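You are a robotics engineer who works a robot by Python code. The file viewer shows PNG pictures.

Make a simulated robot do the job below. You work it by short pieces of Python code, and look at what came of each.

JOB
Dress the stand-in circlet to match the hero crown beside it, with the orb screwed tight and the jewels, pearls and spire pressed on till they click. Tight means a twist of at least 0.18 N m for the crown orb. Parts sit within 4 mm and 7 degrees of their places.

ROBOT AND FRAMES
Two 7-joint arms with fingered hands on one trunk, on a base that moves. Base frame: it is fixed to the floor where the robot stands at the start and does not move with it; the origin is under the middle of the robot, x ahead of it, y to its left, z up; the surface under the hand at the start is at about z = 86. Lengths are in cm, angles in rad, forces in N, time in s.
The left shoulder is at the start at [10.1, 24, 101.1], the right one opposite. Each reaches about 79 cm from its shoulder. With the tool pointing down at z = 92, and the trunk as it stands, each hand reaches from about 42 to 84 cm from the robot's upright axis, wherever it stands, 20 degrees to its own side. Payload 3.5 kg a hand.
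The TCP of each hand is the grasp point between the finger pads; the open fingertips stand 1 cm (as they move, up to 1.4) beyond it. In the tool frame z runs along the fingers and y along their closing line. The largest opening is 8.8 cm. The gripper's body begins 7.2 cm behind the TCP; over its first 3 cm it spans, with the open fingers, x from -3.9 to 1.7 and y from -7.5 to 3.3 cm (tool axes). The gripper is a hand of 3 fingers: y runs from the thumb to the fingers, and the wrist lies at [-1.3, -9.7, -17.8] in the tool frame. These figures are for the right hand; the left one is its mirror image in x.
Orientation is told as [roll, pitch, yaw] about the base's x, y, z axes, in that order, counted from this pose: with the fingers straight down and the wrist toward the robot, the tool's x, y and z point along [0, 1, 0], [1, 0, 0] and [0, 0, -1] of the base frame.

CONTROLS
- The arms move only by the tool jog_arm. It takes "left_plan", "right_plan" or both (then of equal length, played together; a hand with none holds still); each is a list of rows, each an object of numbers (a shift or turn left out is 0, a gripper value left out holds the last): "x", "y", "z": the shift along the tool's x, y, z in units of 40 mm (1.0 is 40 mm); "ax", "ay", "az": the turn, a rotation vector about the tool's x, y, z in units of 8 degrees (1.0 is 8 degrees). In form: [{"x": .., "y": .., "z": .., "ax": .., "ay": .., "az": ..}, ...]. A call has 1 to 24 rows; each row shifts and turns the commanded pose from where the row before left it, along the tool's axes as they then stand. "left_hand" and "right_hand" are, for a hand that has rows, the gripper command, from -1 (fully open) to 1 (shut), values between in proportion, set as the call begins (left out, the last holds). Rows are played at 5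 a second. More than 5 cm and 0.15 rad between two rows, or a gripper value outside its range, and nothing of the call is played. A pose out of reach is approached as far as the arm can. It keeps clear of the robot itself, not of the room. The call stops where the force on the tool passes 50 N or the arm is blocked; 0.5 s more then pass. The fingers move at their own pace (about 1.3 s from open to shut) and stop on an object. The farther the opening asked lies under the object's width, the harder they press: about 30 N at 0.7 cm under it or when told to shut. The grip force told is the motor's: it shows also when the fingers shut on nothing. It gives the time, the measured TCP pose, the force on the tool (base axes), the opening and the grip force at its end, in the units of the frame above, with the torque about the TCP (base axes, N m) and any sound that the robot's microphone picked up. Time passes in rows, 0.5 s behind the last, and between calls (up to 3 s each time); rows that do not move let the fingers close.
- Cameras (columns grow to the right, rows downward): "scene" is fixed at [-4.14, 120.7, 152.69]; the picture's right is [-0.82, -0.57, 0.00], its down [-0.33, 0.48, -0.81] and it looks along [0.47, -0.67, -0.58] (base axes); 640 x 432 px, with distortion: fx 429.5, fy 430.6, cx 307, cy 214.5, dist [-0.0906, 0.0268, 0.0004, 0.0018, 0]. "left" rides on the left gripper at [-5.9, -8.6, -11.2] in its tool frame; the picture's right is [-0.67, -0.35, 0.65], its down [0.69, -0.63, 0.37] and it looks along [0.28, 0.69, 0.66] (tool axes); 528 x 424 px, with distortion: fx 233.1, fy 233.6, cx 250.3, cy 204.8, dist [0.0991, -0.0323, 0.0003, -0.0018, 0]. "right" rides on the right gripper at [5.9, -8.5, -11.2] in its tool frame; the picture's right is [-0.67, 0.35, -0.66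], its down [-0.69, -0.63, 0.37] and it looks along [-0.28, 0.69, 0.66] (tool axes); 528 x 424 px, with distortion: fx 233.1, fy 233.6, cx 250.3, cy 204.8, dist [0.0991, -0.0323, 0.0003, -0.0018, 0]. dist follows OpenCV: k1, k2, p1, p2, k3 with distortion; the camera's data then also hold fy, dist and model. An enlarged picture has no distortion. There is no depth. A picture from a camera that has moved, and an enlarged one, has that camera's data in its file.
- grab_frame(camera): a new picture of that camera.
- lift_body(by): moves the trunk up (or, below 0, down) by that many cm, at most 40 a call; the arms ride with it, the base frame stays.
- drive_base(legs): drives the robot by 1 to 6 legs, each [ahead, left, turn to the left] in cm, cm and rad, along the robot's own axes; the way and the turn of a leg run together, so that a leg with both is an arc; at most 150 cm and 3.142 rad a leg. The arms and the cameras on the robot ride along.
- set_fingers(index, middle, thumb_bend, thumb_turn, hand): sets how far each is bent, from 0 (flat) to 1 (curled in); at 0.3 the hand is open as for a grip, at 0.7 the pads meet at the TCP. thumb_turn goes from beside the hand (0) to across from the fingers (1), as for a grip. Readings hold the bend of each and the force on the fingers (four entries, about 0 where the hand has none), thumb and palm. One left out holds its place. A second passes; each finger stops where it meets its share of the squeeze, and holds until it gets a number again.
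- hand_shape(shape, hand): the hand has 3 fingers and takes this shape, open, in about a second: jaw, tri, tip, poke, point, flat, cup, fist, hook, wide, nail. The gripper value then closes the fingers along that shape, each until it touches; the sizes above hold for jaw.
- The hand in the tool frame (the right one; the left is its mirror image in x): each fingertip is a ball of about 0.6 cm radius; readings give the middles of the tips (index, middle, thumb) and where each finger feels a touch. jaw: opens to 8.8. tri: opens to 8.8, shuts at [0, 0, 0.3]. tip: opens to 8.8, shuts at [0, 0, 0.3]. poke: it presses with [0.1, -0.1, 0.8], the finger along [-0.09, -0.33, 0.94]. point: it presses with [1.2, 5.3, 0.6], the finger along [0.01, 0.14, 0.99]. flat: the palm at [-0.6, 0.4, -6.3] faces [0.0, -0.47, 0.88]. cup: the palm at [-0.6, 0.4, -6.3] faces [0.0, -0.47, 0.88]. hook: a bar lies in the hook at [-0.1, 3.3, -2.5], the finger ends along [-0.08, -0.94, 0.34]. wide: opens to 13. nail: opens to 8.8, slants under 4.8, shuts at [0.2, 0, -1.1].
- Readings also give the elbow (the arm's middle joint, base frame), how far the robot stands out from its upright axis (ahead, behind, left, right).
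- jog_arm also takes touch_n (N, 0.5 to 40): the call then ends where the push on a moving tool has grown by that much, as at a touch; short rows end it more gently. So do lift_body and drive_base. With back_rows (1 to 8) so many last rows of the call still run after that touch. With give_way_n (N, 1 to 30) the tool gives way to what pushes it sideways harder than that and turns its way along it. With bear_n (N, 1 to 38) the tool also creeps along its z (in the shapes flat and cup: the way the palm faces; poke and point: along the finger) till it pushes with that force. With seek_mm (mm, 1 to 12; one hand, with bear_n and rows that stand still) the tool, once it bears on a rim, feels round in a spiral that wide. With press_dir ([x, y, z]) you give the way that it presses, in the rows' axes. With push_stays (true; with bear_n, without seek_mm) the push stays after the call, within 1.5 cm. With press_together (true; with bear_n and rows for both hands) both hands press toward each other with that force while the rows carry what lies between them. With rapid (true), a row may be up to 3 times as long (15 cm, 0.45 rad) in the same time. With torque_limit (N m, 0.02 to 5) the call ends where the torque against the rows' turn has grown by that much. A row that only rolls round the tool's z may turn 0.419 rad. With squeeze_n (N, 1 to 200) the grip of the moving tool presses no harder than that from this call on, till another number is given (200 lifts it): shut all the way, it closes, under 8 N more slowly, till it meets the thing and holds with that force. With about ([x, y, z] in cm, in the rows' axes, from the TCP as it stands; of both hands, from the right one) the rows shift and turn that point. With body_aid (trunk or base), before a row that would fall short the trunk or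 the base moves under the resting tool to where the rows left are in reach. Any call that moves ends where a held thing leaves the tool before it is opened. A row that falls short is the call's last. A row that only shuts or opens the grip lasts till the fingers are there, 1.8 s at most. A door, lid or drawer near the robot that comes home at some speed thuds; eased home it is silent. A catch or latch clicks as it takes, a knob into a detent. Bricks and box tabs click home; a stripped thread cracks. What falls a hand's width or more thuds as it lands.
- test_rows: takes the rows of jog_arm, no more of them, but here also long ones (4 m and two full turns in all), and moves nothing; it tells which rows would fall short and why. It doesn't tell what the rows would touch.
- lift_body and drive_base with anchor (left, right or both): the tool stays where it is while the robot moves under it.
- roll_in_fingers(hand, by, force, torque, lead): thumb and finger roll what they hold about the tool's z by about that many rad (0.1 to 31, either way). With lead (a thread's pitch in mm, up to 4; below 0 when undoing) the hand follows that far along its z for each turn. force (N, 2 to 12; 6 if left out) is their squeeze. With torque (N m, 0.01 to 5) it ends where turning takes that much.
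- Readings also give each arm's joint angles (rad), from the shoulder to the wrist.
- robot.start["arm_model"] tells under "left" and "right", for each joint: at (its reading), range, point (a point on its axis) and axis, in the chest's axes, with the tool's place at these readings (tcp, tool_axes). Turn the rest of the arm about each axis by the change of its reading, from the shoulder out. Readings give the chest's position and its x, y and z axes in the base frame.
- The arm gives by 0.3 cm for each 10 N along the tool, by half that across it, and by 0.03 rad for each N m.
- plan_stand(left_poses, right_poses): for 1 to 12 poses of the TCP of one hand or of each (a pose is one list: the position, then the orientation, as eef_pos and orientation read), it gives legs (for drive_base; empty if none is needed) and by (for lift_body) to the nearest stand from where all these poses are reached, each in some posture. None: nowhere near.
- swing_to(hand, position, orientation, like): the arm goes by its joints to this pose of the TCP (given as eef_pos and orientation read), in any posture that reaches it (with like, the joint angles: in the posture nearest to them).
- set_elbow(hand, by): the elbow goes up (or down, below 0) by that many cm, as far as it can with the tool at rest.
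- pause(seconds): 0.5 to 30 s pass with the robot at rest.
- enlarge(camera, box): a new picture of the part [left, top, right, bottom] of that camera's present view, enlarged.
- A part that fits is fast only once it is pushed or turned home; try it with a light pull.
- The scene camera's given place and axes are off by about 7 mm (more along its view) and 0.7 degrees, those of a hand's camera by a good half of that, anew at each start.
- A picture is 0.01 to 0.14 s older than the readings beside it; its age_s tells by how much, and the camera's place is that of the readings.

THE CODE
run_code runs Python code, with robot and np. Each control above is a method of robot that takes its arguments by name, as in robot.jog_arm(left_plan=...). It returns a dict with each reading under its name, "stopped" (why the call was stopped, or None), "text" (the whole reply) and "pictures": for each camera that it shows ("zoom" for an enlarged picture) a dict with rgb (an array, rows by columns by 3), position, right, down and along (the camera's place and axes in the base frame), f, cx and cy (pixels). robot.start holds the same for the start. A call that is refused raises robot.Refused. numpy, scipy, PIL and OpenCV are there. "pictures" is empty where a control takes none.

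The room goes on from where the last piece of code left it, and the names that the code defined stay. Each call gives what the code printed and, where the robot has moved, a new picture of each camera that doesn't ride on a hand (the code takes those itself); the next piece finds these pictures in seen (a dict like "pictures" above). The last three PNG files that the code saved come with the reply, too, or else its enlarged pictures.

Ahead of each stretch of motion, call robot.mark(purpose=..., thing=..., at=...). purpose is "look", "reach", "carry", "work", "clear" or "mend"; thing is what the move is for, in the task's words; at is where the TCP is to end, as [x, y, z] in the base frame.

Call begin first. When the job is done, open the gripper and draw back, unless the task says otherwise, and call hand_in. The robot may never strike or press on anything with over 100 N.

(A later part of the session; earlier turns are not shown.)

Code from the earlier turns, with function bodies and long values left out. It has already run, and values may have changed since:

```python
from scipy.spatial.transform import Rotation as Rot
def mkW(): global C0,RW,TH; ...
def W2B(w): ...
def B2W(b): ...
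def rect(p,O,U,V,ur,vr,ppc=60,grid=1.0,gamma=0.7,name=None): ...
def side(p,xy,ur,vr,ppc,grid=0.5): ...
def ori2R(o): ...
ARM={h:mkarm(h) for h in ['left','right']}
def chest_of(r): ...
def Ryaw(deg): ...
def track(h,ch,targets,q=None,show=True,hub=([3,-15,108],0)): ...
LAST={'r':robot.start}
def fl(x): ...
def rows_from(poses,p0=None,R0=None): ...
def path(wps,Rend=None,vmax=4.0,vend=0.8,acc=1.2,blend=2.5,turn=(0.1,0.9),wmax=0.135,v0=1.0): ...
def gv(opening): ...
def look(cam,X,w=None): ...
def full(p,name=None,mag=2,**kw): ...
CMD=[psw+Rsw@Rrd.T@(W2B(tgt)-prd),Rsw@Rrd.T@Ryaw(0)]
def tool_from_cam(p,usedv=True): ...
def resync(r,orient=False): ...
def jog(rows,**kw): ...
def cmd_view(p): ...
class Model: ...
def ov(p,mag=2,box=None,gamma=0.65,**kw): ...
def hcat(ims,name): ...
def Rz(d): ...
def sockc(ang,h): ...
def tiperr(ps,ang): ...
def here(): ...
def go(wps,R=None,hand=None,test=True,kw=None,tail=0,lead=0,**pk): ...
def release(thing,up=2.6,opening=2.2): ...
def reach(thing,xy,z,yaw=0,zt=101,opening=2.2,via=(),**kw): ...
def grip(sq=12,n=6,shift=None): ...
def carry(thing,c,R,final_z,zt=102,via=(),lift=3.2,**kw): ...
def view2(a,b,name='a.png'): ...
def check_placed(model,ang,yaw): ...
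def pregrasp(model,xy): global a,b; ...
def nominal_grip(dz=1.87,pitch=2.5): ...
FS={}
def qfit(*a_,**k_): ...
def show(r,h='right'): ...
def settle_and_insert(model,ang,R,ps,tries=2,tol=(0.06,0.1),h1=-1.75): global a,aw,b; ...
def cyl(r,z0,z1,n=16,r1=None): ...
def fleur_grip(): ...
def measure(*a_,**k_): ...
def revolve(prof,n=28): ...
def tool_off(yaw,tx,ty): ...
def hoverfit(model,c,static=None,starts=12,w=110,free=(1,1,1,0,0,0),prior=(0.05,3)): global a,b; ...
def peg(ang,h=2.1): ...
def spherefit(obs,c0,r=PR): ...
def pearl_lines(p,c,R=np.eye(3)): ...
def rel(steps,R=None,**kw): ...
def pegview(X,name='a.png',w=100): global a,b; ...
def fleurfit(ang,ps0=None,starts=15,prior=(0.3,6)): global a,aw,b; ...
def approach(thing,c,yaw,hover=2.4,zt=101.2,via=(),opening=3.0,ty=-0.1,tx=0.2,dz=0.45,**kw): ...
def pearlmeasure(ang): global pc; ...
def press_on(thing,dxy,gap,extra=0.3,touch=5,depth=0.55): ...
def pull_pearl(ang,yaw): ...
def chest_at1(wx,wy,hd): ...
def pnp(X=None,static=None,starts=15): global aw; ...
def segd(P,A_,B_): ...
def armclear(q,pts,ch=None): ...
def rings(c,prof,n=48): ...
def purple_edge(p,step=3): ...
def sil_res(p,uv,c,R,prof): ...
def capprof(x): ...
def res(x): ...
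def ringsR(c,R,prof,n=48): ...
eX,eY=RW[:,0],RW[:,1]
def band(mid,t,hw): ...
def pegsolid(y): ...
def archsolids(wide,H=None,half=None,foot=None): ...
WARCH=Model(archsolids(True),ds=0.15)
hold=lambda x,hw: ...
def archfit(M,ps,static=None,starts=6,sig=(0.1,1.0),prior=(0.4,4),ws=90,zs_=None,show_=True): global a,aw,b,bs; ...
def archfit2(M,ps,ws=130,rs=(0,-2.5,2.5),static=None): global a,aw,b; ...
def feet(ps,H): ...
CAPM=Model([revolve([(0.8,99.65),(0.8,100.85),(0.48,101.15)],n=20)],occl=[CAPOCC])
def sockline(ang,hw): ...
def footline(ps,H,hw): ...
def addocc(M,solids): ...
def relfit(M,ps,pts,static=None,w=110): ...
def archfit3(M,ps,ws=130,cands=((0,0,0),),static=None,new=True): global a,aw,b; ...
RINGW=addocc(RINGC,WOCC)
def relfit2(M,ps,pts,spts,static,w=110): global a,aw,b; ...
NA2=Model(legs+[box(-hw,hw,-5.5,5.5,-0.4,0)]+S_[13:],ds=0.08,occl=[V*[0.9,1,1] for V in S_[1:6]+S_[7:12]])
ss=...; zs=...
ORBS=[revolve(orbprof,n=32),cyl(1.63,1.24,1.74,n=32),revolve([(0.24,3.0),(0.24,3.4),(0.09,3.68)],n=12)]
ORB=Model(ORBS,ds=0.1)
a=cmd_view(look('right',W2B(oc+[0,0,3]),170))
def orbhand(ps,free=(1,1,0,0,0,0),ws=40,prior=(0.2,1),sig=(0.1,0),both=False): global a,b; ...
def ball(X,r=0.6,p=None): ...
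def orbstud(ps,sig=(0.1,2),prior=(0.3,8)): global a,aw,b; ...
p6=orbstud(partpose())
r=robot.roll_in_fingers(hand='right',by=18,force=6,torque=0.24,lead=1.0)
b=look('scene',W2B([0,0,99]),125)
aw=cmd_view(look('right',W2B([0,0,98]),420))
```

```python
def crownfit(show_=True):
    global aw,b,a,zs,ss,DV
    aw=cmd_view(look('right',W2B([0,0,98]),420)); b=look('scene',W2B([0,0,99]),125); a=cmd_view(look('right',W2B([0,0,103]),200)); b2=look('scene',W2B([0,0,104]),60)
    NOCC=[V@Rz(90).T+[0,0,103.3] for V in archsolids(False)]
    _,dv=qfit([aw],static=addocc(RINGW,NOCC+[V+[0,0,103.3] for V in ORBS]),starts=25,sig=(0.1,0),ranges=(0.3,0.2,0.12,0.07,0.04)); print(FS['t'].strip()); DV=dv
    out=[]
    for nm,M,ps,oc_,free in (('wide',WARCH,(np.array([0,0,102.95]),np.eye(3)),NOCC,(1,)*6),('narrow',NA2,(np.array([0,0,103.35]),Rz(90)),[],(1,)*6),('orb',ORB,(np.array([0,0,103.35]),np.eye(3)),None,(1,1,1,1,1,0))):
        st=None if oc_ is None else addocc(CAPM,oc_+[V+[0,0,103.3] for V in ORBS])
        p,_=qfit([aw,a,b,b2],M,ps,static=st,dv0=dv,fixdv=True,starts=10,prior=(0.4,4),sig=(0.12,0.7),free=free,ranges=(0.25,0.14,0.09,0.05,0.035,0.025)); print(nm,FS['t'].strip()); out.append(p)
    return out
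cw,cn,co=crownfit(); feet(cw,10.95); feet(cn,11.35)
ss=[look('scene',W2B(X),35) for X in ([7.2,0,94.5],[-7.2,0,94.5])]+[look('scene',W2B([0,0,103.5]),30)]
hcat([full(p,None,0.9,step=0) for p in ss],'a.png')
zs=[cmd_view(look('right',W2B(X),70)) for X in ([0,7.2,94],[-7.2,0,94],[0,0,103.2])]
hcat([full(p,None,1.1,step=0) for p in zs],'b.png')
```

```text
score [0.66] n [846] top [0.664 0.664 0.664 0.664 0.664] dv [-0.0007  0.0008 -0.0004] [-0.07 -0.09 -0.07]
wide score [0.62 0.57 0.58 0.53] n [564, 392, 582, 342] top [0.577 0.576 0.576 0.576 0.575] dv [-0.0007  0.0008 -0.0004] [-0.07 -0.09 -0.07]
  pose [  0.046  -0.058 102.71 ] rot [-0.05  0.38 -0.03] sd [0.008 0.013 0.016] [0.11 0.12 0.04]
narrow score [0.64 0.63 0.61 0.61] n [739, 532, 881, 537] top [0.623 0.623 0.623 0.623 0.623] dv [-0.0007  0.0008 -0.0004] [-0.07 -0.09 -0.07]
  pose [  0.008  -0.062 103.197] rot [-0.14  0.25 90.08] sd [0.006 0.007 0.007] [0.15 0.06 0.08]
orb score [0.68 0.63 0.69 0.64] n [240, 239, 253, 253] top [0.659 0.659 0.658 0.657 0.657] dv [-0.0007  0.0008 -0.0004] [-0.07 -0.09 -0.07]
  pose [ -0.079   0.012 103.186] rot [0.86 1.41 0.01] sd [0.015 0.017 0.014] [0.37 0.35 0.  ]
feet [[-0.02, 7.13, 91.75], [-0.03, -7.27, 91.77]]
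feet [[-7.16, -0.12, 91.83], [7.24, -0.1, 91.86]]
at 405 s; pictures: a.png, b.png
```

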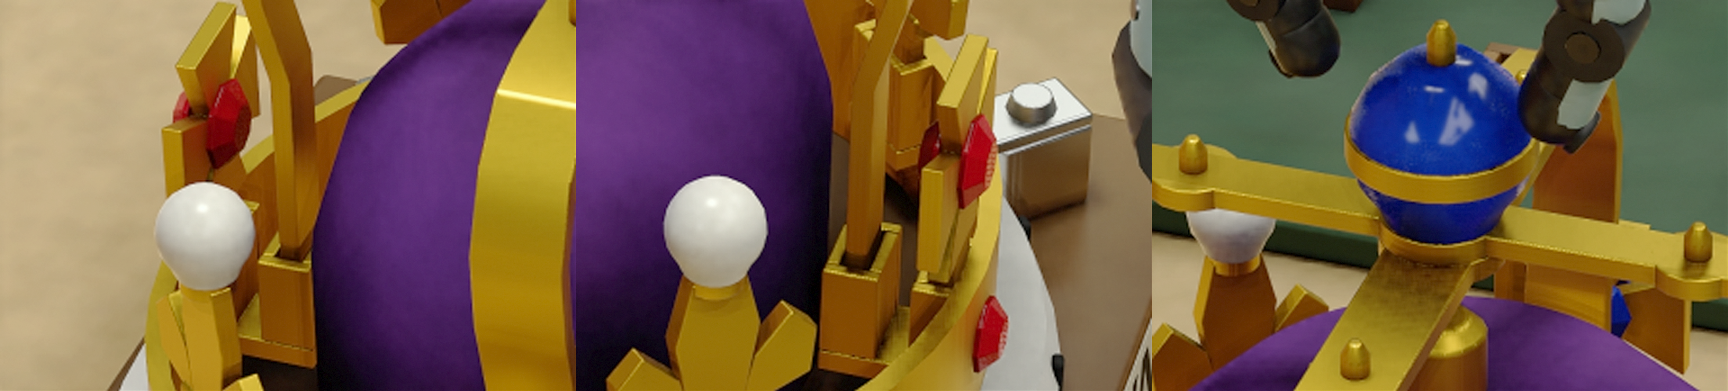

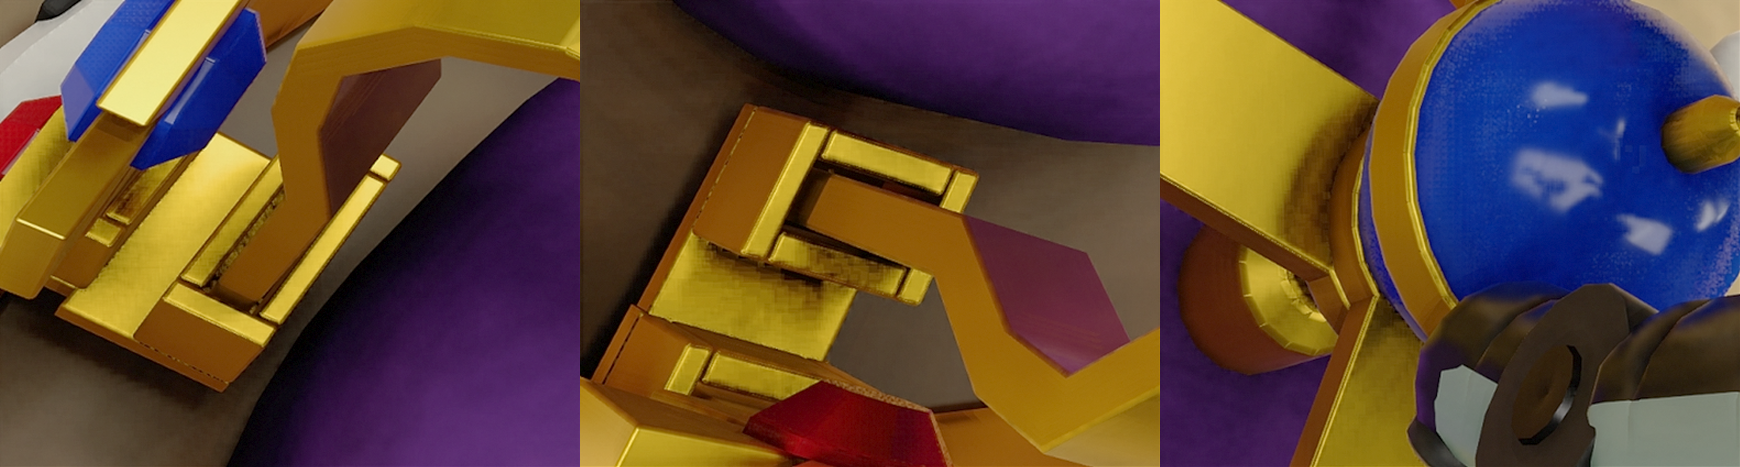

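```python
robot.mark(purpose='work',thing='crown orb (regrip to tighten)',at=fl(W2B([0,0,105.0])))
r=robot.hand_shape(shape='jaw',hand='right'); show(r)
off=B2W(tool_from_cam(aw)[0])-here(); print('true-cmd',off)
t=np.r_[np.array([-0.02,-0.02])+tool_off(35,0.17,0),104.97]-off*0.7
r=go([t+[0,0,0.9],t],Ryaw(35),hand=gv(4.4),v0=0.3,vend=0.25,acc=0.4,blend=0.6,turn=(0,0.75),tail=1)
p9=orbstud((np.array([0,0,103.2]),np.eye(3)))
tp,tR=tool_from_cam(a); print('band centre in tool',np.round(tR.T@(W2B(p9[0]+[0,0,1.49])-tp),2))
```

```text
t 406.1 stop None W [  0.08   0.34 106.34] yaw -9.3 F [ 1.3 -0.3 -0.1] open 7.77 grip 0.0 tips [[0.48, 4.9, 0.17], [-0.99, 4.47, 0.3], [-0.05, -5.04, 0.08]] ff [0.1, 0.0, 0.1]
true-cmd [-0.06214481 -0.07510524 -0.05704005]
8 rows t 408.6 stop None W [ -0.16   0.2  104.83] yaw 34.8 F [-0.4  0.2 -0.3] open 4.39 grip 0.0 tips [[0.52, 2.82, 0.31], [-0.89, 2.81, 0.24], [0.0, -2.85, 0.25]] ff [0.1, 0.0, 0.1]
   cmd [ -0.07   0.17 105.01]
score [0.63 0.65] n [518, 815] top [0.633 0.633 0.633 0.633 0.633] dv [-0.0023  0.001  -0.0003] [-0.04 -0.04 -0.04]
score [0.71 0.67] n [238, 254] top [0.689 0.689 0.689 0.689 0.689] dv [-0.0023  0.001  -0.0003] [-0.04 -0.04 -0.04]
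  pose [ -0.026   0.03  103.234] rot [-0.55 -0.14  0.  ] sd [0.015 0.014 0.009] [0.39 0.39 0.  ]
score [0.71 0.63 0.72 0.65 0.67] n [239, 520, 232, 814, 255] top [0.668] dv [-0.0024  0.0011 -0.0004] [-0.05 -0.03 -0.03]
  pose [ -0.026   0.037 103.235] rot [-0.43 -0.14  0.  ] sd [0.014 0.013 0.009] [0.34 0.35 0.  ]
band centre in tool [-0.17  0.04  0.13]
at 409 s; pictures: scene, a.png
```

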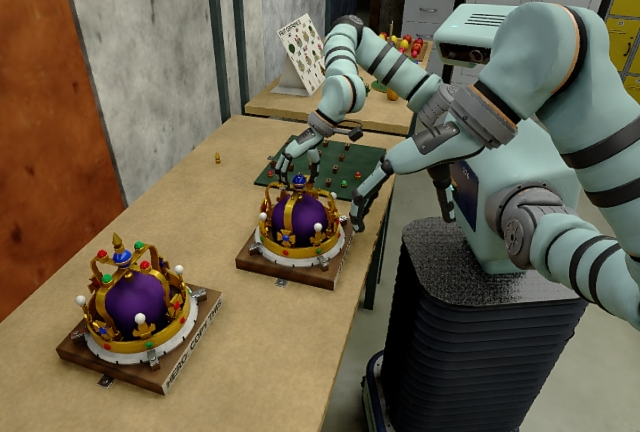

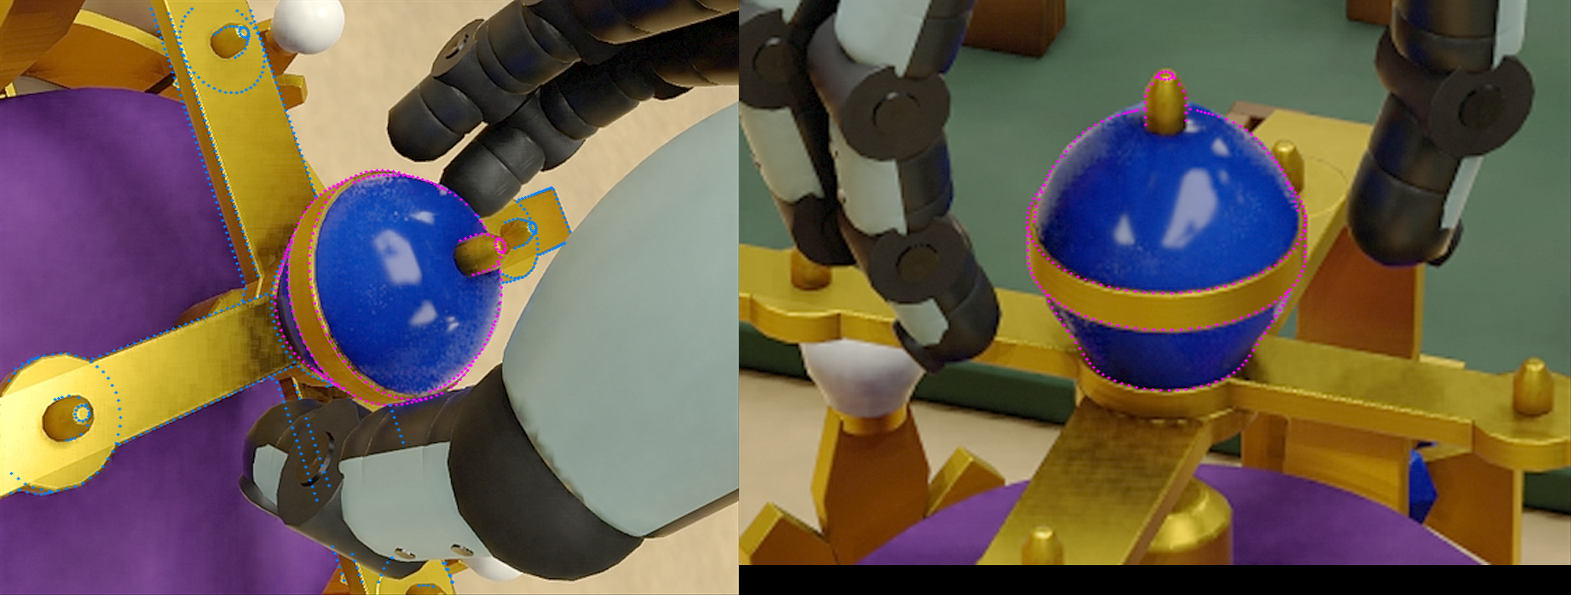

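```python
robot.mark(purpose='work',thing='crown orb (tighten)',at=fl(W2B(here())))
r=grip(18,7,shift=np.array([0,0,0.07])); print('torque',r['right_wrist_torque'],r.get("right joints allow a turn about the tool's z of"),r.get('right_touch'))
a0=look('right',W2B([0,0,104.7]),130); b0=look('scene',W2B([0,0,104.7]),35)
def twist(total,step=0.05,lim=0.25,ax=(-0.17,0.04,0)):
    p0,R0=CMD[0].copy(),CMD[1].copy(); c=p0+R0@np.array(ax); poses=[]
    for th in np.arange(1,int(round(total/step))+1)*step:
        R=R0@Rot.from_rotvec([0,0,th]).as_matrix(); poses.append((c-R@np.array(ax),R))
    r=jog(rows_from(poses),torque_limit=lim)
    if r['stopped']: resync(r,orient=True)
    print('torque',r['right_wrist_torque'],'turned',np.round(Rot.from_matrix(R0.T@ori2R(r['right_orientation'])).as_rotvec(),3),r.get('right_touch')); return r
r=twist(0.8,0.04)
a1=look('right',W2B([0,0,104.7]),130); b1=look('scene',W2B([0,0,104.7]),35)
hcat([full(p,None,1.3,step=0) for p in (a0,a1)],'a.png'); hcat([full(p,None,1.2,step=0) for p in (b0,b1)],'b.png')
```

```text
7 rows t 410.7 stop None W [ -0.03   0.18 105.03] yaw 34.7 F [0.3 0.8 0.7] open 2.41 grip 12.7 tips [[0.43, 1.65, 0.3], [-0.89, 1.71, 0.33], [0.02, -1.96, 0.18]] ff [7.4, 4.6, 11.2]
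   cmd [ -0.07   0.17 105.08]
torque [0.03, 0.03, -0.01] [1.571, -2.094] [[0.32, 1.42, 0.41], [-0.86, 1.39, 0.43], [-0.03, -1.53, 0.28]]
20 rows t 413.2 stop stopped in row 9 (right hand): the torque grew by the amount asked; the commanded pose is now the measured one W [ -0.08   0.25 105.15] yaw 18.5 F [-0.   2.8 -0.3] open 2.2 grip 18.2 tips [[0.53, 1.55, 0.24], [-0.9, 1.81, 0.25], [-0.28, -1.95, 0.19]] ff [14.2, 6.3, 16.3]
   extra {'stopped in row 9 (right hand)': 'the torque grew by the amount asked; the commanded pose is now the measured one'}
   resync; planned [  0.05   0.23 105.08] now [ -0.03   0.23 105.16]
torque [0.02, 0.03, 0.25] turned [-0.     0.     0.289] [[0.4, 1.39, 0.28], [-0.71, 1.49, 0.35], [-0.17, -1.51, 0.15]]
at 413 s; pictures: scene, a.png, b.png
```

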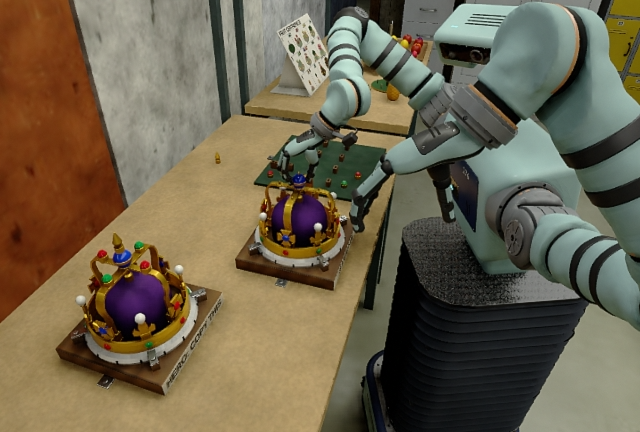

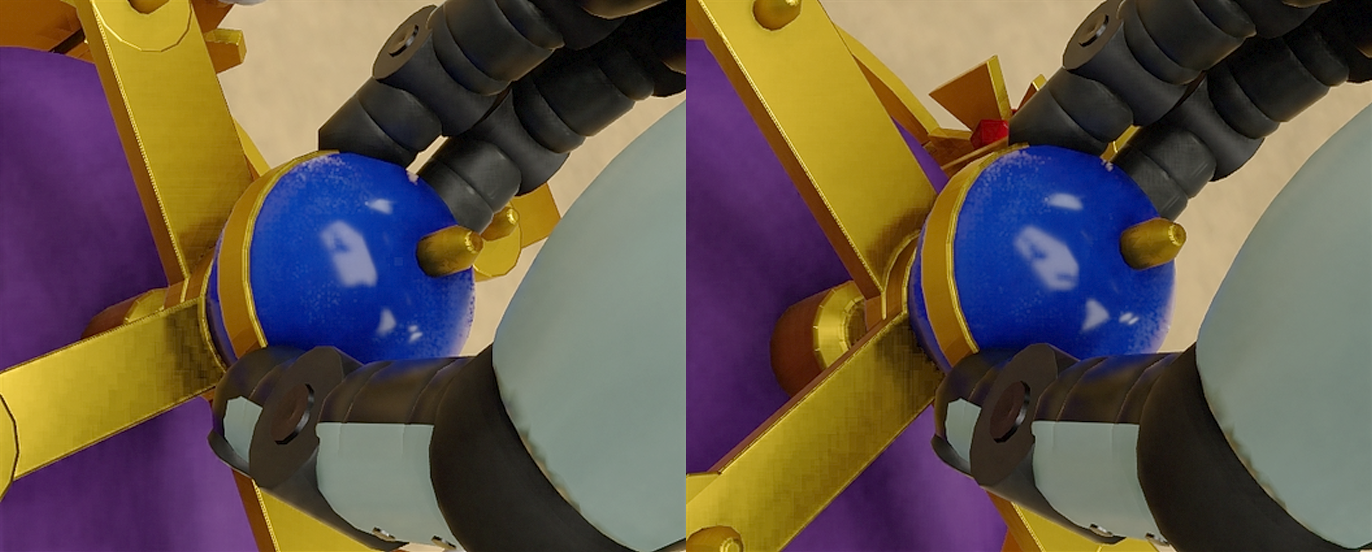

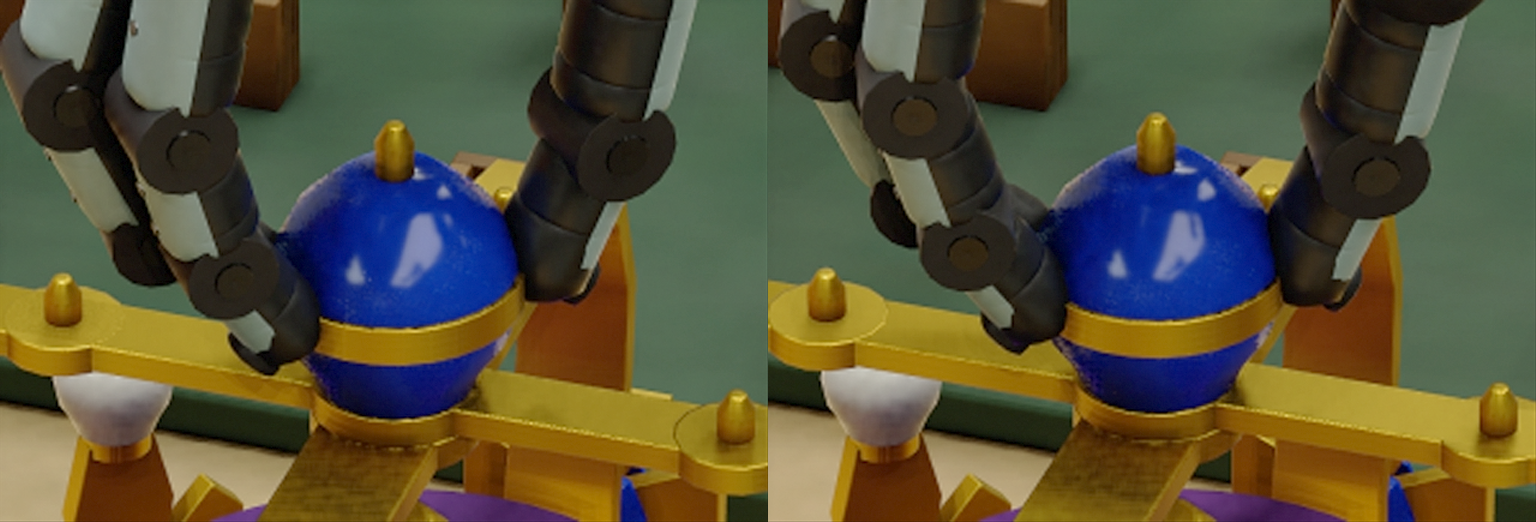

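```python
def poseW(w,yaw): return fl(W2B(w))+[0.0,0.0,float(np.radians(yaw)+TH)]
J={'jr1':[18.33,-27.58],'jg2':[15.32,-53.43],'jr2':[-6.73,-34.81],'jg1':[-3.97,-28.81]}
def tr(w,yaw):
    poses=path([[here()[0],here()[1],110],[w[0],w[1],110],w],Ryaw(yaw),vmax=12,acc=50,v0=12,vend=12,wmax=0.4)
    return robot.test_rows(right_plan=rows_from(poses))['text'].split('right fingertips')[0].strip()
for k in ('jr2','jg1'):
    for yaw in (0,45,90,135):
        print(k,yaw,tr(J[k]+[87.9],yaw))
for yaw in (0,45,90):
    P=[poseW(J['jr2']+[87.9],yaw),poseW(J['jg1']+[87.9],yaw),poseW([38.33,-32.1,86.9],18),poseW([0,0,107],18),poseW([-4.5,0,104],90),poseW([0,-4.5,104],0)]
    print(yaw,robot.plan_stand(right_poses=P)['text'])
```

```text
jr2 0 right hand would fall short: row 3, 4, 5, 6 (row 3: joint 1, 4 at its end (1 is at the shoulder); short by 9.8 cm and 0.07 rad; the last pose is in reach with the trunk moved by 10.0 cm; with body_aid the robot looks for a place from which the rows are in reach)
jr2 45 right hand would fall short: row 3, 4, 5, 6 (row 3: joint 4, 5, 6 at its end (1 is at the shoulder); short by 7.9 cm and 0.087 rad; the last pose is in reach with the trunk moved by 5.0 cm; with body_aid the robot looks for a place from which the rows are in reach)
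jr2 90 every row is in reach
jr2 135 right hand would fall short: row 5, 6 (row 5: joint 5 at its end (1 is at the shoulder); short by 4.6 cm and 0.262 rad; another posture of the arm reaches the last pose; with body_aid the robot looks for a place from which the rows are in reach)
jg1 0 right hand would fall short: row 3, 4, 5 (row 3: joint 1, 4 at its end (1 is at the shoulder); short by 10.7 cm and 0.105 rad; the last pose is in reach with the trunk moved by 10.0 cm; with body_aid the robot looks for a place from which the rows are in reach)
jg1 45 right hand would fall short: row 4, 5 (row 4: joint 4 at its end (1 is at the shoulder); short by 9.0 cm and 0.105 rad; the last pose is in reach with the trunk moved by 5.0 cm; with body_aid the robot looks for a place from which the rows are in reach)
jg1 90 every row is in reach
jg1 135 every row is in reach
0 legs: [[0.0, -22.5, 0.0], [0.0, 0.0, 1.047]]
by: 20.0
45 legs: [[7.5, 7.5, 0.0], [0.0, 0.0, 0.262]]
by: -10.0
90 legs: [[7.5, 0.0, 0.0]]
by: 0.0
at 413 s; pictures: scene
```

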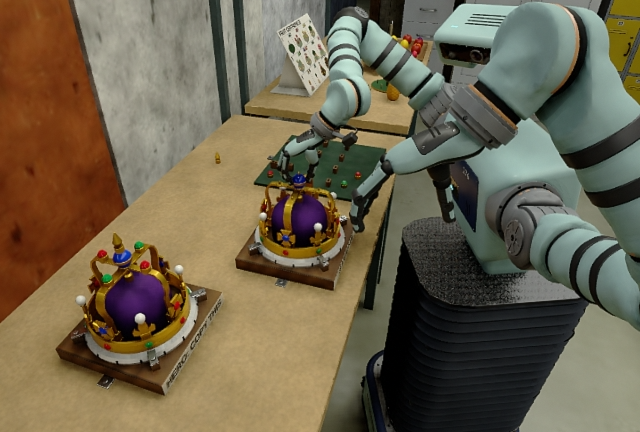

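```python
for yaw in (-20,0,18,40,60): print('spire',yaw,tr([38.33,-32.1,87.1],yaw), '|',tr([38.33,-32.1,92],yaw))
for k in ('jr1','jg2'):
    for yaw in (0,18,45,90): print(k,yaw,tr(J[k]+[87.9],yaw))
for k in ('jr2','jg1'):
    for yaw in (70,80,90,100,110,120): print(k,yaw,tr(J[k]+[87.9],yaw)[:110])
q=np.array(LAST['r']['right_joint angles']); ch=chest_of(LAST['r'])
print(ARM['right'].keys()); print([np.round(j['range'],2).tolist() for j in robot.start['arm_model']['right']['joints']] if 'joints' in robot.start['arm_model']['right'] else robot.start['arm_model']['right'])
T_={f'{k}@{y}':(J[k]+[87.9],y) for k in('jr2','jg1') for y in (80,90,100,110)}
T_.update({'spire@%d'%y:([38.33,-32.1,87.1],y) for y in (0,18,40)})
o=track('right',ch,T_,q=q,hub=([3,-15,108],60))
```

```text
spire -20 every row is in reach | every row is in reach
spire 0 every row is in reach | every row is in reach
spire 18 every row is in reach | every row is in reach
spire 40 right hand would fall short: row 5, 6, 7 (row 5: the arm is stretched; short by 1.9 cm and 0.017 rad; the last pose is in reach with the trunk moved by -15.0 cm; with body_aid the robot looks for a place from which the rows are in reach) | right hand would fall short: row 5, 6 (row 5: the arm is stretched; short by 1.6 cm and 0.017 rad; the last pose is in reach with the trunk moved by -5.0 cm; with body_aid the robot looks for a place from which the rows are in reach)
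spire 60 right hand would fall short: row 5, 6, 7 (row 5: the arm is stretched; short by 4.0 cm and 0.052 rad; the last pose is in reach with the trunk moved by -10.0 cm; with body_aid the robot looks for a place from which the rows are in reach) | right hand would fall short: row 5, 6 (row 5: the arm is stretched; short by 6.0 cm and 0.087 rad; the last pose is in reach with the trunk moved by -15.0 cm; with body_aid the robot looks for a place from which the rows are in reach)
jr1 0 every row is in reach
jr1 18 every row is in reach
jr1 45 every row is in reach
jr1 90 every row is in reach
jg2 0 every row is in reach
jg2 18 every row is in reach
jg2 45 every row is in reach
jg2 90 right hand would fall short: row 5 (row 5: joint 5 at its end (1 is at the shoulder); short by 0.9 cm and 0.017 rad; another posture of the arm reaches the last pose; with body_aid the robot looks for a place from which the rows are in reach)
jr2 70 every row is in reach
jr2 80 every row is in reach
jr2 90 every row is in reach
jr2 100 every row is in reach
jr2 110 right hand would fall short: row 4 (row 4: joint 5 at its end (1 is at the shoulder); short by 0.8 cm and 0.03
jr2 120 right hand would fall short: row 4, 5 (row 4: joint 5 at its end (1 is at the shoulder); short by 1.8 cm and 0
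jg1 70 every row is in reach
jg1 80 every row is in reach
jg1 90 every row is in reach
jg1 100 every row is in reach
jg1 110 every row is in reach
jg1 120 every row is in reach
dict_keys(['q0', 'lim', 'P', 'A', 'tcp', 'Rt'])
{'at': [2.88136, 0.85783, -1.46136, 1.64078, -1.88164, 2.05757, -2.43473], 'range': [[-1.15192, 2.96706], [-0.40143, 2.56563], [-2.56563, 2.56563], [0.03491, 2.51327], [-2.86234, 2.86234], [-2.86234, 2.86234], [-3.00197, 3.00197]], 'point': [[3.65, -17.45, 0.02], [4.16, -23.03, 3.76], [6.1, -25.42, 12.25], [10.72, -28.22, 32.83], [11.47, -19.82, 37.4], [11.73, -0.77, 41.26], [16.24, -0.75, 38.1]], 'axis': [[-0.0005, -0.9557, 0.2942], [0.9672, -0.0753, -0.2428], [0.2154, -0.2646, 0.94], [-0.9761, -0.0303, 0.2151], [0.0133, 0.9801, 0.1983], [0.0864, 0.6602, -0.7461], [0.8193, 0.0023, -0.5734]], 'slides': [False, False, False, False, False, False, False], 'tcp': [26.44, 0.55, 27.35], 'tool_axes': [[-0.0014, 1.0, 0.0021], [0.951, 0.0007, 0.3092], [0.3092, 0.0024, -0.951]]}
jr2@80 e 0.02 [ 1.39  2.3  -1.84  2.46  2.39 -0.59 -1.04] m 0.06 elbowW [-25. -59. 123.]
jr2@90 e 0.01 [-0.4   1.02  0.61  2.36  2.27 -1.71 -0.32] m 0.16 elbowW [-28. -60.  98.]
jr2@100 e 0.01 [-0.39  1.12  0.56  2.3   2.36 -1.71 -0.48] m 0.21 elbowW [-27. -61. 101.]
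jr2@110 e 0.01 [-0.37  1.21  0.5   2.26  2.45 -1.72 -0.63] m 0.25 elbowW [-25. -61. 103.]
jg1@80 e 0.00 [-0.2   1.13  0.37  2.41  1.99 -1.48 -0.03] m 0.11 elbowW [-23. -60.  99.]
jg1@90 e 0.00 [-0.16  1.18  0.33  2.35  2.11 -1.51 -0.2 ] m 0.17 elbowW [-21. -60. 100.]
jg1@100 e 0.00 [-0.1   1.24  0.27  2.29  2.23 -1.55 -0.36] m 0.22 elbowW [-20. -59. 101.]
jg1@110 e 0.01 [-0.03  1.29  0.19  2.24  2.34 -1.6  -0.51] m 0.27 elbowW [-18. -59. 102.]
spire@0 e 0.00 [ 1.18  0.95 -0.65  0.76  1.27 -1.17  0.71] m 0.51 elbowW [  1. -40. 105.]
spire@18 e 0.00 [ 1.19  0.91 -0.46  0.61  1.41 -1.16  0.15] m 0.36 elbowW [  1. -39. 105.]
spire@40 e 1.53 [ 1.41  0.8  -0.2   0.09  1.49 -1.27 -0.61] m -0.16 elbowW [  3. -34. 109.]
at 413 s; pictures: scene
```

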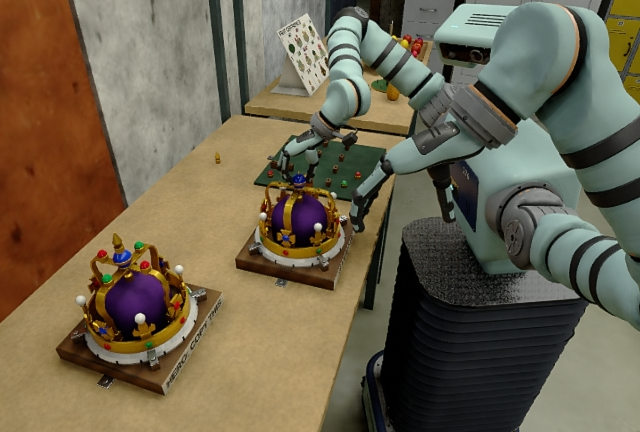

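```python
bj={k:look('scene',W2B(J[k]+[87.9]),22) for k in J}; bsp=look('scene',W2B([38.31,-32.06,88]),28)
hcat([side(bj['jr1'],W2B(J['jr1']+[0]),(-1.5,1.5),(86.3,89.5),140,0.5),side(bj['jg1'],W2B(J['jg1']+[0]),(-1.5,1.5),(86.3,89.5),140,0.5),side(bsp,W2B([38.31,-32.06,0]),(-1.5,1.5),(85.5,90.5),140,0.5)],'a.png')
bt=look('scene',W2B([6,-40,87]),150)
rect(bt,W2B([0,0,87.07]),eX,eY,(-14,24),(-58,-22),ppc=26,grid=2,name='b.png')
```

```text
at 413 s; pictures: a.png, b.png
```

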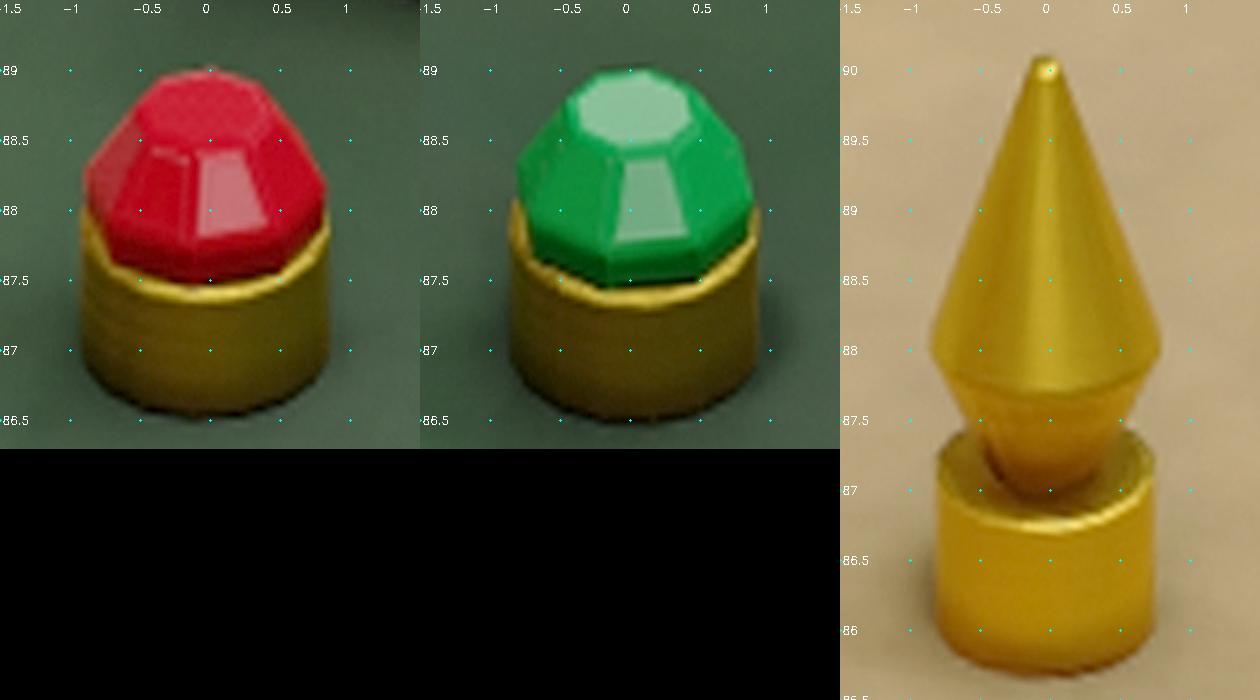

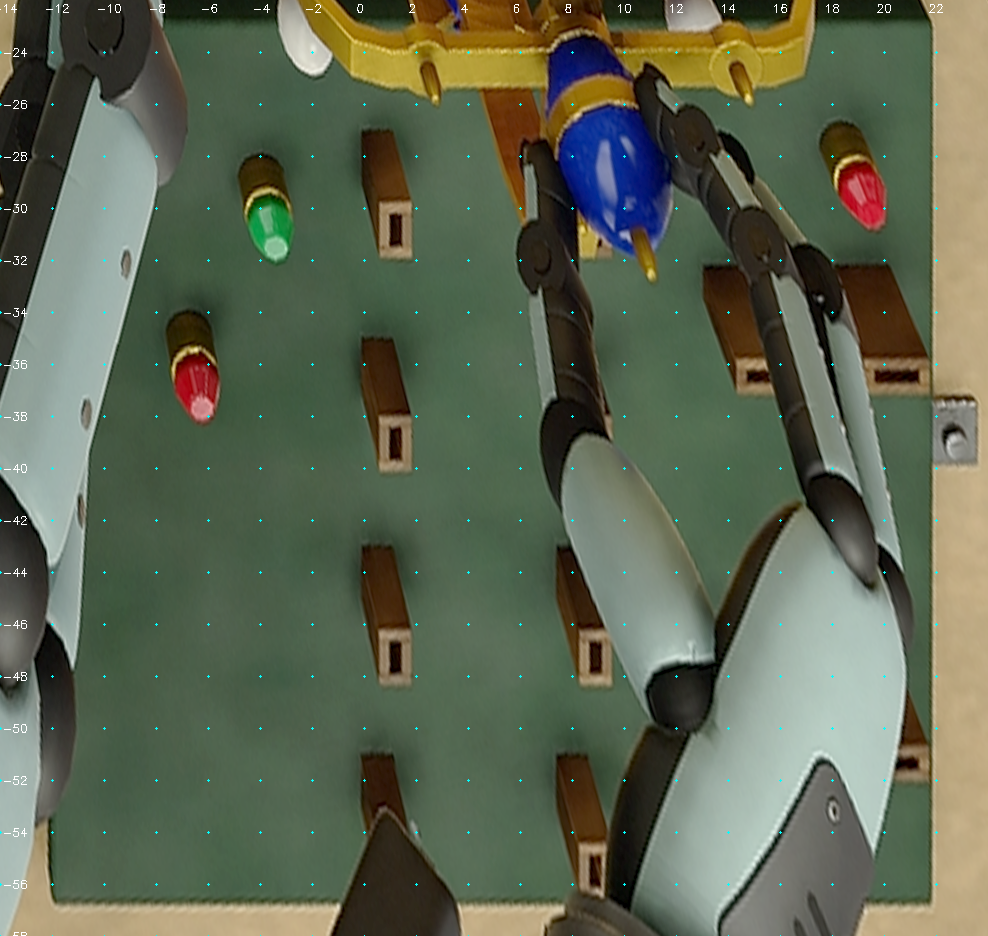

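```python
JS=[cyl(0.89,0,0.9,n=24),revolve([(0.82,0.9),(0.82,1.12),(0.41,1.65)],n=24)]
JEWEL=Model(JS,ds=0.08)
SS=[cyl(0.78,0,1.08,n=24),revolve([(0.42,1.08),(0.83,1.98),(0.1,4.0)],n=24)]
SPIRE=Model(SS,ds=0.08)
h=here(); robot.mark(purpose='clear',thing='crown orb',at=fl(W2B(h+[0,0,3.4])))
r=go([h+[0,0,3.4]],hand=gv(4.2),lead=3,v0=0.5,vend=2.0,acc=0.8)
jc=np.array(J['jg2']+[87.07])
xy=jc[:2]+tool_off(15,0.12,0); robot.mark(purpose='reach',thing='green jewel',at=fl(W2B([*xy,88.15])))
r=go([[1.5,-5,109.0],[*xy,101],[*xy,90.5]],Ryaw(15),hand=gv(3.2),blend=[2,7],v0=2.0,vend=0.35,acc=1.0,turn=(0.03,0.7),tail=1)
def handfit(M,c,zc,free=(1,1,1,0,0,0),prior=(0.3,1),sig=(0.1,0),w=130,ws=36,R=np.eye(3),scene=True):
    """part by the hand camera alone; prints the grip point in the tool frame"""
    global a,b
    X=W2B(np.array(c)+[0,0,zc]); a=cmd_view(look('right',X,w)); b=look('scene',X+[0,0,0.5],ws)
    p2,_=qfit([a],M,(np.array(c,float),R),starts=20,prior=prior,free=free,fixdv=True,sig=sig,ranges=(0.25,0.14,0.09,0.05,0.03)); print(FS['t'].strip())
    tp,tR=tool_from_cam(a,False); g=tR.T@(W2B(p2[0]+p2[1]@[0,0,zc])-tp); print('grip point in tool frame',np.round(g,2),' tool-base W',np.round(B2W(tp)-p2[0],2))
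    hcat([ov(a,1.4),full(b,None,1.3,step=0)],'a.png'); return p2,B2W(tp)-p2[0]
pj_,d=handfit(JEWEL,jc,0.78,prior=(0.12,1))
bo=look('scene',W2B([0,0,101]),90)
for nm,M,ps in (('narrow',NA2,(np.array([0,0,103.22]),Rz(90))),('orb',ORB,(np.array([0,0,103.22]),np.eye(3)))):
    p,_=qfit([bo],M,ps,starts=5,prior=(0.2,2),fixdv=True,sig=(0.05,0.5),free=(1,0,1,0,0,0)); print(nm,FS['t'].strip())
full(bo,'b.png',1.5,step=0)
```

```text
6 rows t 415.9 stop None W [ -0.09   0.04 108.5 ] yaw 18.1 F [-0.5 -0.9 -0.4] open 4.19 grip 0.1 tips [[0.51, 2.7, 0.31], [-0.87, 2.7, 0.32], [0.02, -2.79, 0.21]] ff [0.0, 0.1, 0.0]
   cmd [ -0.03   0.23 108.56]
21 rows t 421.0 stop None W [ 14.94 -53.63  90.52] yaw 14.2 F [-0.1  0.6  0.7] open 3.11 grip 0.0 tips [[0.51, 2.23, 0.31], [-0.89, 2.18, 0.3], [-0.01, -2.19, 0.29]] ff [0.0, 0.0, 0.0]
   cmd [ 15.29 -53.31  90.5 ]
score [0.59] n [210] top [0.611 0.589 0.589 0.588 0.588] dv [0. 0. 0.] [0. 0. 0.]
  pose [ 15.526 -53.254  87.187] rot [0. 0. 0.] sd [0.05  0.02  0.077] [0. 0. 0.]
grip point in tool frame [0.03 0.33 2.53]  tool-base W [-0.31 -0.12  3.31]
narrow score [0.62] n [855] top [0.623 0.623 0.623 0.623 0.623] dv [0. 0. 0.] [0. 0. 0.]
  pose [ -0.025   0.    103.248] rot [ 0.  0. 90.] sd [0.006 0.    0.006] [0. 0. 0.]
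orb score [0.75] n [254] top [0.746 0.746 0.746 0.746 0.746] dv [0. 0. 0.] [0. 0. 0.]
  pose [ -0.021   0.    103.235] rot [0. 0. 0.] sd [0.01  0.    0.009] [0. 0. 0.]
at 421 s; pictures: scene, a.png, b.png
```

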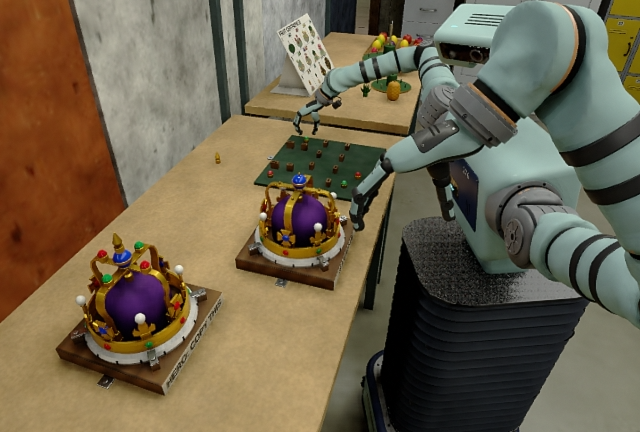

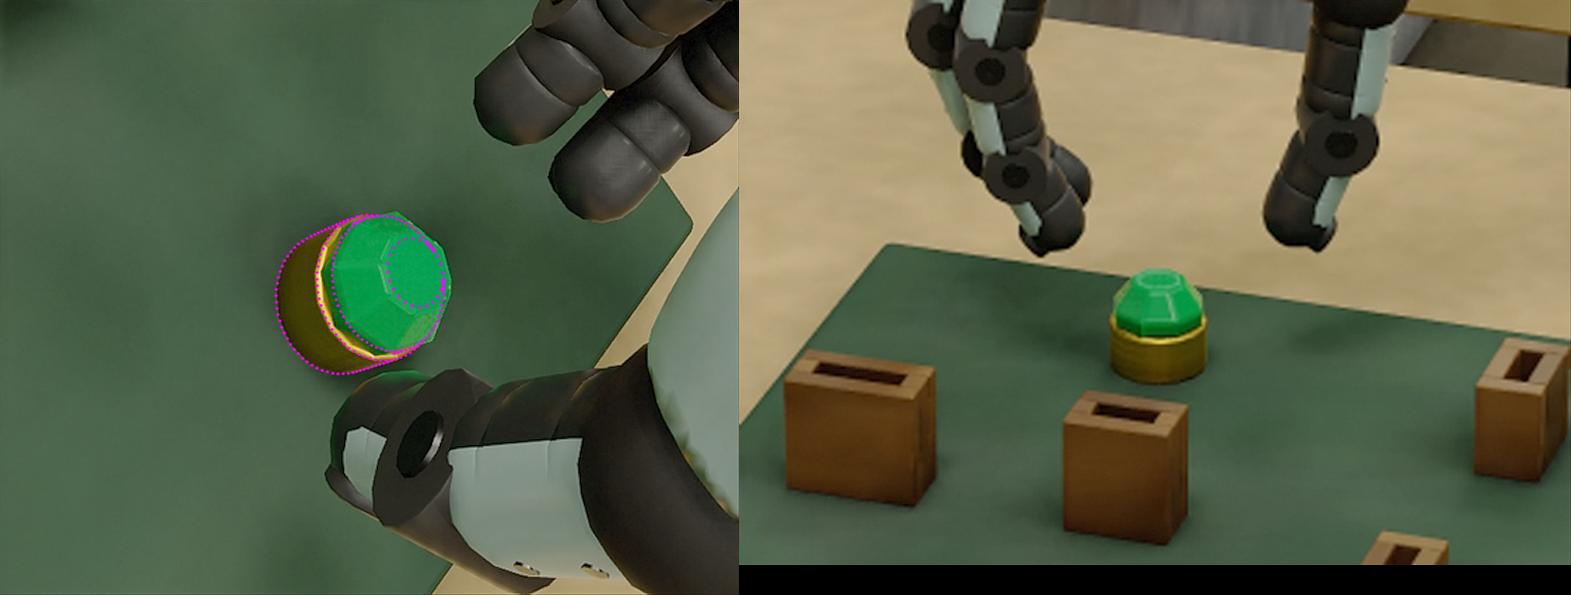

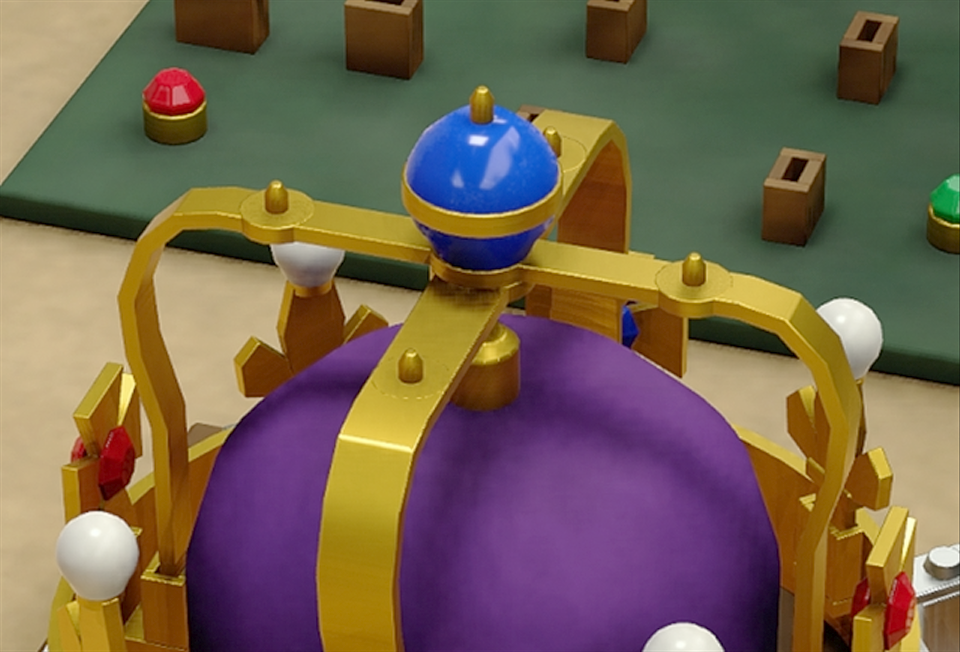

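```python
resync(LAST['r'],orient=True); print(here(),Rot.from_matrix(Ryaw(0).T@CMD[1]).as_euler('xyz',degrees=True))
a=cmd_view(look('right',W2B(jc+[0,0,0.8]),90)); b=look('scene',W2B(jc+[0,0,0.8]),20)
res_=[]
for g in (0.84,0.9):
  for zg in (1.1,1.2):
    for zt,rt in ((1.65,0.45),(1.72,0.45)):
        M=Model([cyl(0.89,0,0.9,n=24),revolve([(g,0.9),(g,zg),(rt,zt)],n=8)],ds=0.08); best=None
        for yw in (0,11,22,33):
            p,_=qfit([a],M,(pj_[0],Rz(yw)),starts=3,prior=(0.2,8),free=(1,1,1,0,0,1),fixdv=True,sig=(0.05,3))
            if best is None or FS['s'][0]>best[0]: best=(FS['s'][0],p)
        print(g,zg,zt,round(best[0],3),np.round(best[1][0],2)); res_.append((best[0],g,zg,zt,rt,best[1],M))
s,g,zg,zt,rt,p,M=max(res_,key=lambda x:x[0]); p,_=qfit([a],M,p,prior=(0.2,8),free=(1,1,1,0,0,1),fixdv=True)
hcat([ov(a,1.5),full(b,None,1.3,step=0)],'a.png')
```

```text
[ 15.03115909 -53.53709944  90.50641473] [  0.01426889   0.25954929 -14.2704458 ]
0.84 1.1 1.65 0.52 [ 15.38 -53.38  87.29]
0.84 1.1 1.72 0.5 [ 15.42 -53.39  87.2 ]
0.84 1.2 1.65 0.56 [ 15.4  -53.39  87.24]
0.84 1.2 1.72 0.63 [ 15.32 -53.36  87.3 ]
0.9 1.1 1.65 0.58 [ 15.46 -53.41  87.16]
0.9 1.1 1.72 0.58 [ 15.33 -53.37  87.29]
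0.9 1.2 1.65 0.58 [ 15.45 -53.41  87.07]
0.9 1.2 1.72 0.62 [ 15.43 -53.4   87.1 ]
at 421 s; pictures: a.png
```

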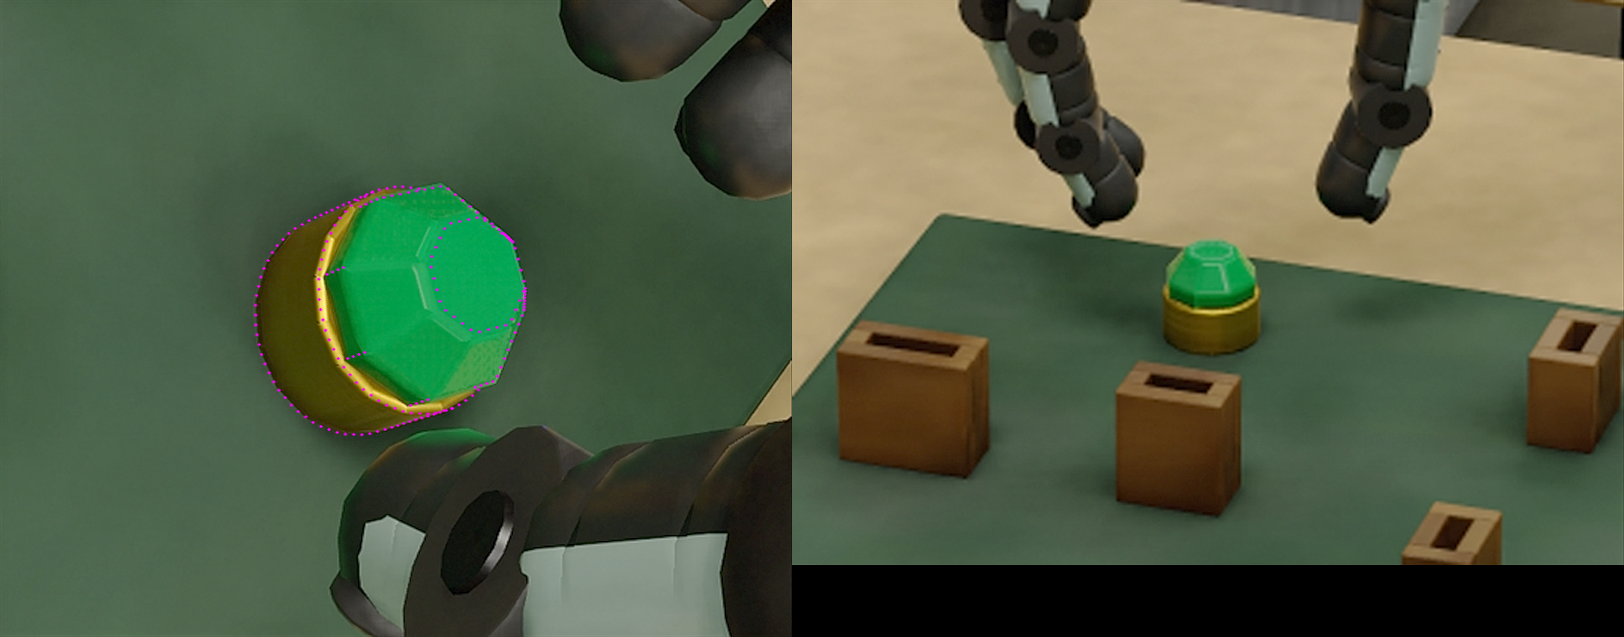

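```python
JS=[cyl(0.89,0,0.9,n=24),revolve([(0.87,0.9),(0.87,1.2),(0.47,1.7)],n=8)]
JEWEL=Model(JS,ds=0.08); Rj=p[1]
t=np.r_[np.array([15.39,-53.39])+tool_off(14.3,0.12,0),88.19]; h=here()
r=go([[t[0],t[1],h[2]-0.7],t],Ryaw(14.3),v0=0.4,vend=0.25,acc=0.4,blend=0.6,kw={'touch_n':3})
def jewfit(c,R=np.eye(3),tilt=False,static=None,both=False,dv=None,w=110,ws=26,starts=8,yaws=(0,15,30),prior=0.2):
    global a,b
    X=W2B(np.array(c)+[0,0,0.8]); a=cmd_view(look('right',X,w)); b=look('scene',X,ws); best=None
    if dv is not None: a['dv']=dv
    for yw in yaws:
        p,_=qfit([a,b] if both else [a],JEWEL,(np.array(c,float),R@Rz(yw)),static=static,dv0=dv,starts=starts,prior=(prior,8),free=(1,1,1,tilt,tilt,1),fixdv=True,sig=(0.08,3),ranges=(0.2,0.14,0.09,0.05,0.03))
        if best is None or FS['s'].mean()>best[0]: best=(FS['s'].mean(),p)
    p,_=qfit([a,b] if both else [a],JEWEL,best[1],static=static,dv0=dv,prior=(prior,8),free=(1,1,1,tilt,tilt,1),fixdv=True,ranges=(0.04,0.03)); print(FS['t'].strip())
    tp,tR=tool_from_cam(a); print('grip point in tool',np.round(tR.T@(W2B(p[0]+p[1]@[0,0,0.78])-tp),2),'tilt %.1f'%np.degrees(np.arccos(p[1][2,2])))
    hcat([ov(a,1.4),ov(b,1.3) if both else full(b,None,1.3,step=0)],'a.png'); return p
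pj1=jewfit([15.39,-53.39,87.1],Rj,yaws=(0,))
```

```text
4 rows t 422.4 stop None W [ 15.08 -53.21  88.06] yaw 14.3 F [ 0.2 -0.2  0.3] open 3.11 grip 0.1 tips [[0.51, 2.23, 0.31], [-0.89, 2.18, 0.3], [-0.01, -2.19, 0.29]] ff [0.0, 0.0, 0.0]
   cmd [ 15.36 -53.27  88.19]
score [0.66] n [187] top [0.658] dv [0. 0. 0.] [0. 0. 0.]
  pose [ 15.338 -53.387  87.215] rot [ 0.    0.   -3.81] sd [0.052 0.024 0.062] [0.   0.   1.72]
grip point in tool [-0.18  0.08  0.15] tilt 0.0
at 422 s; pictures: scene, a.png
```

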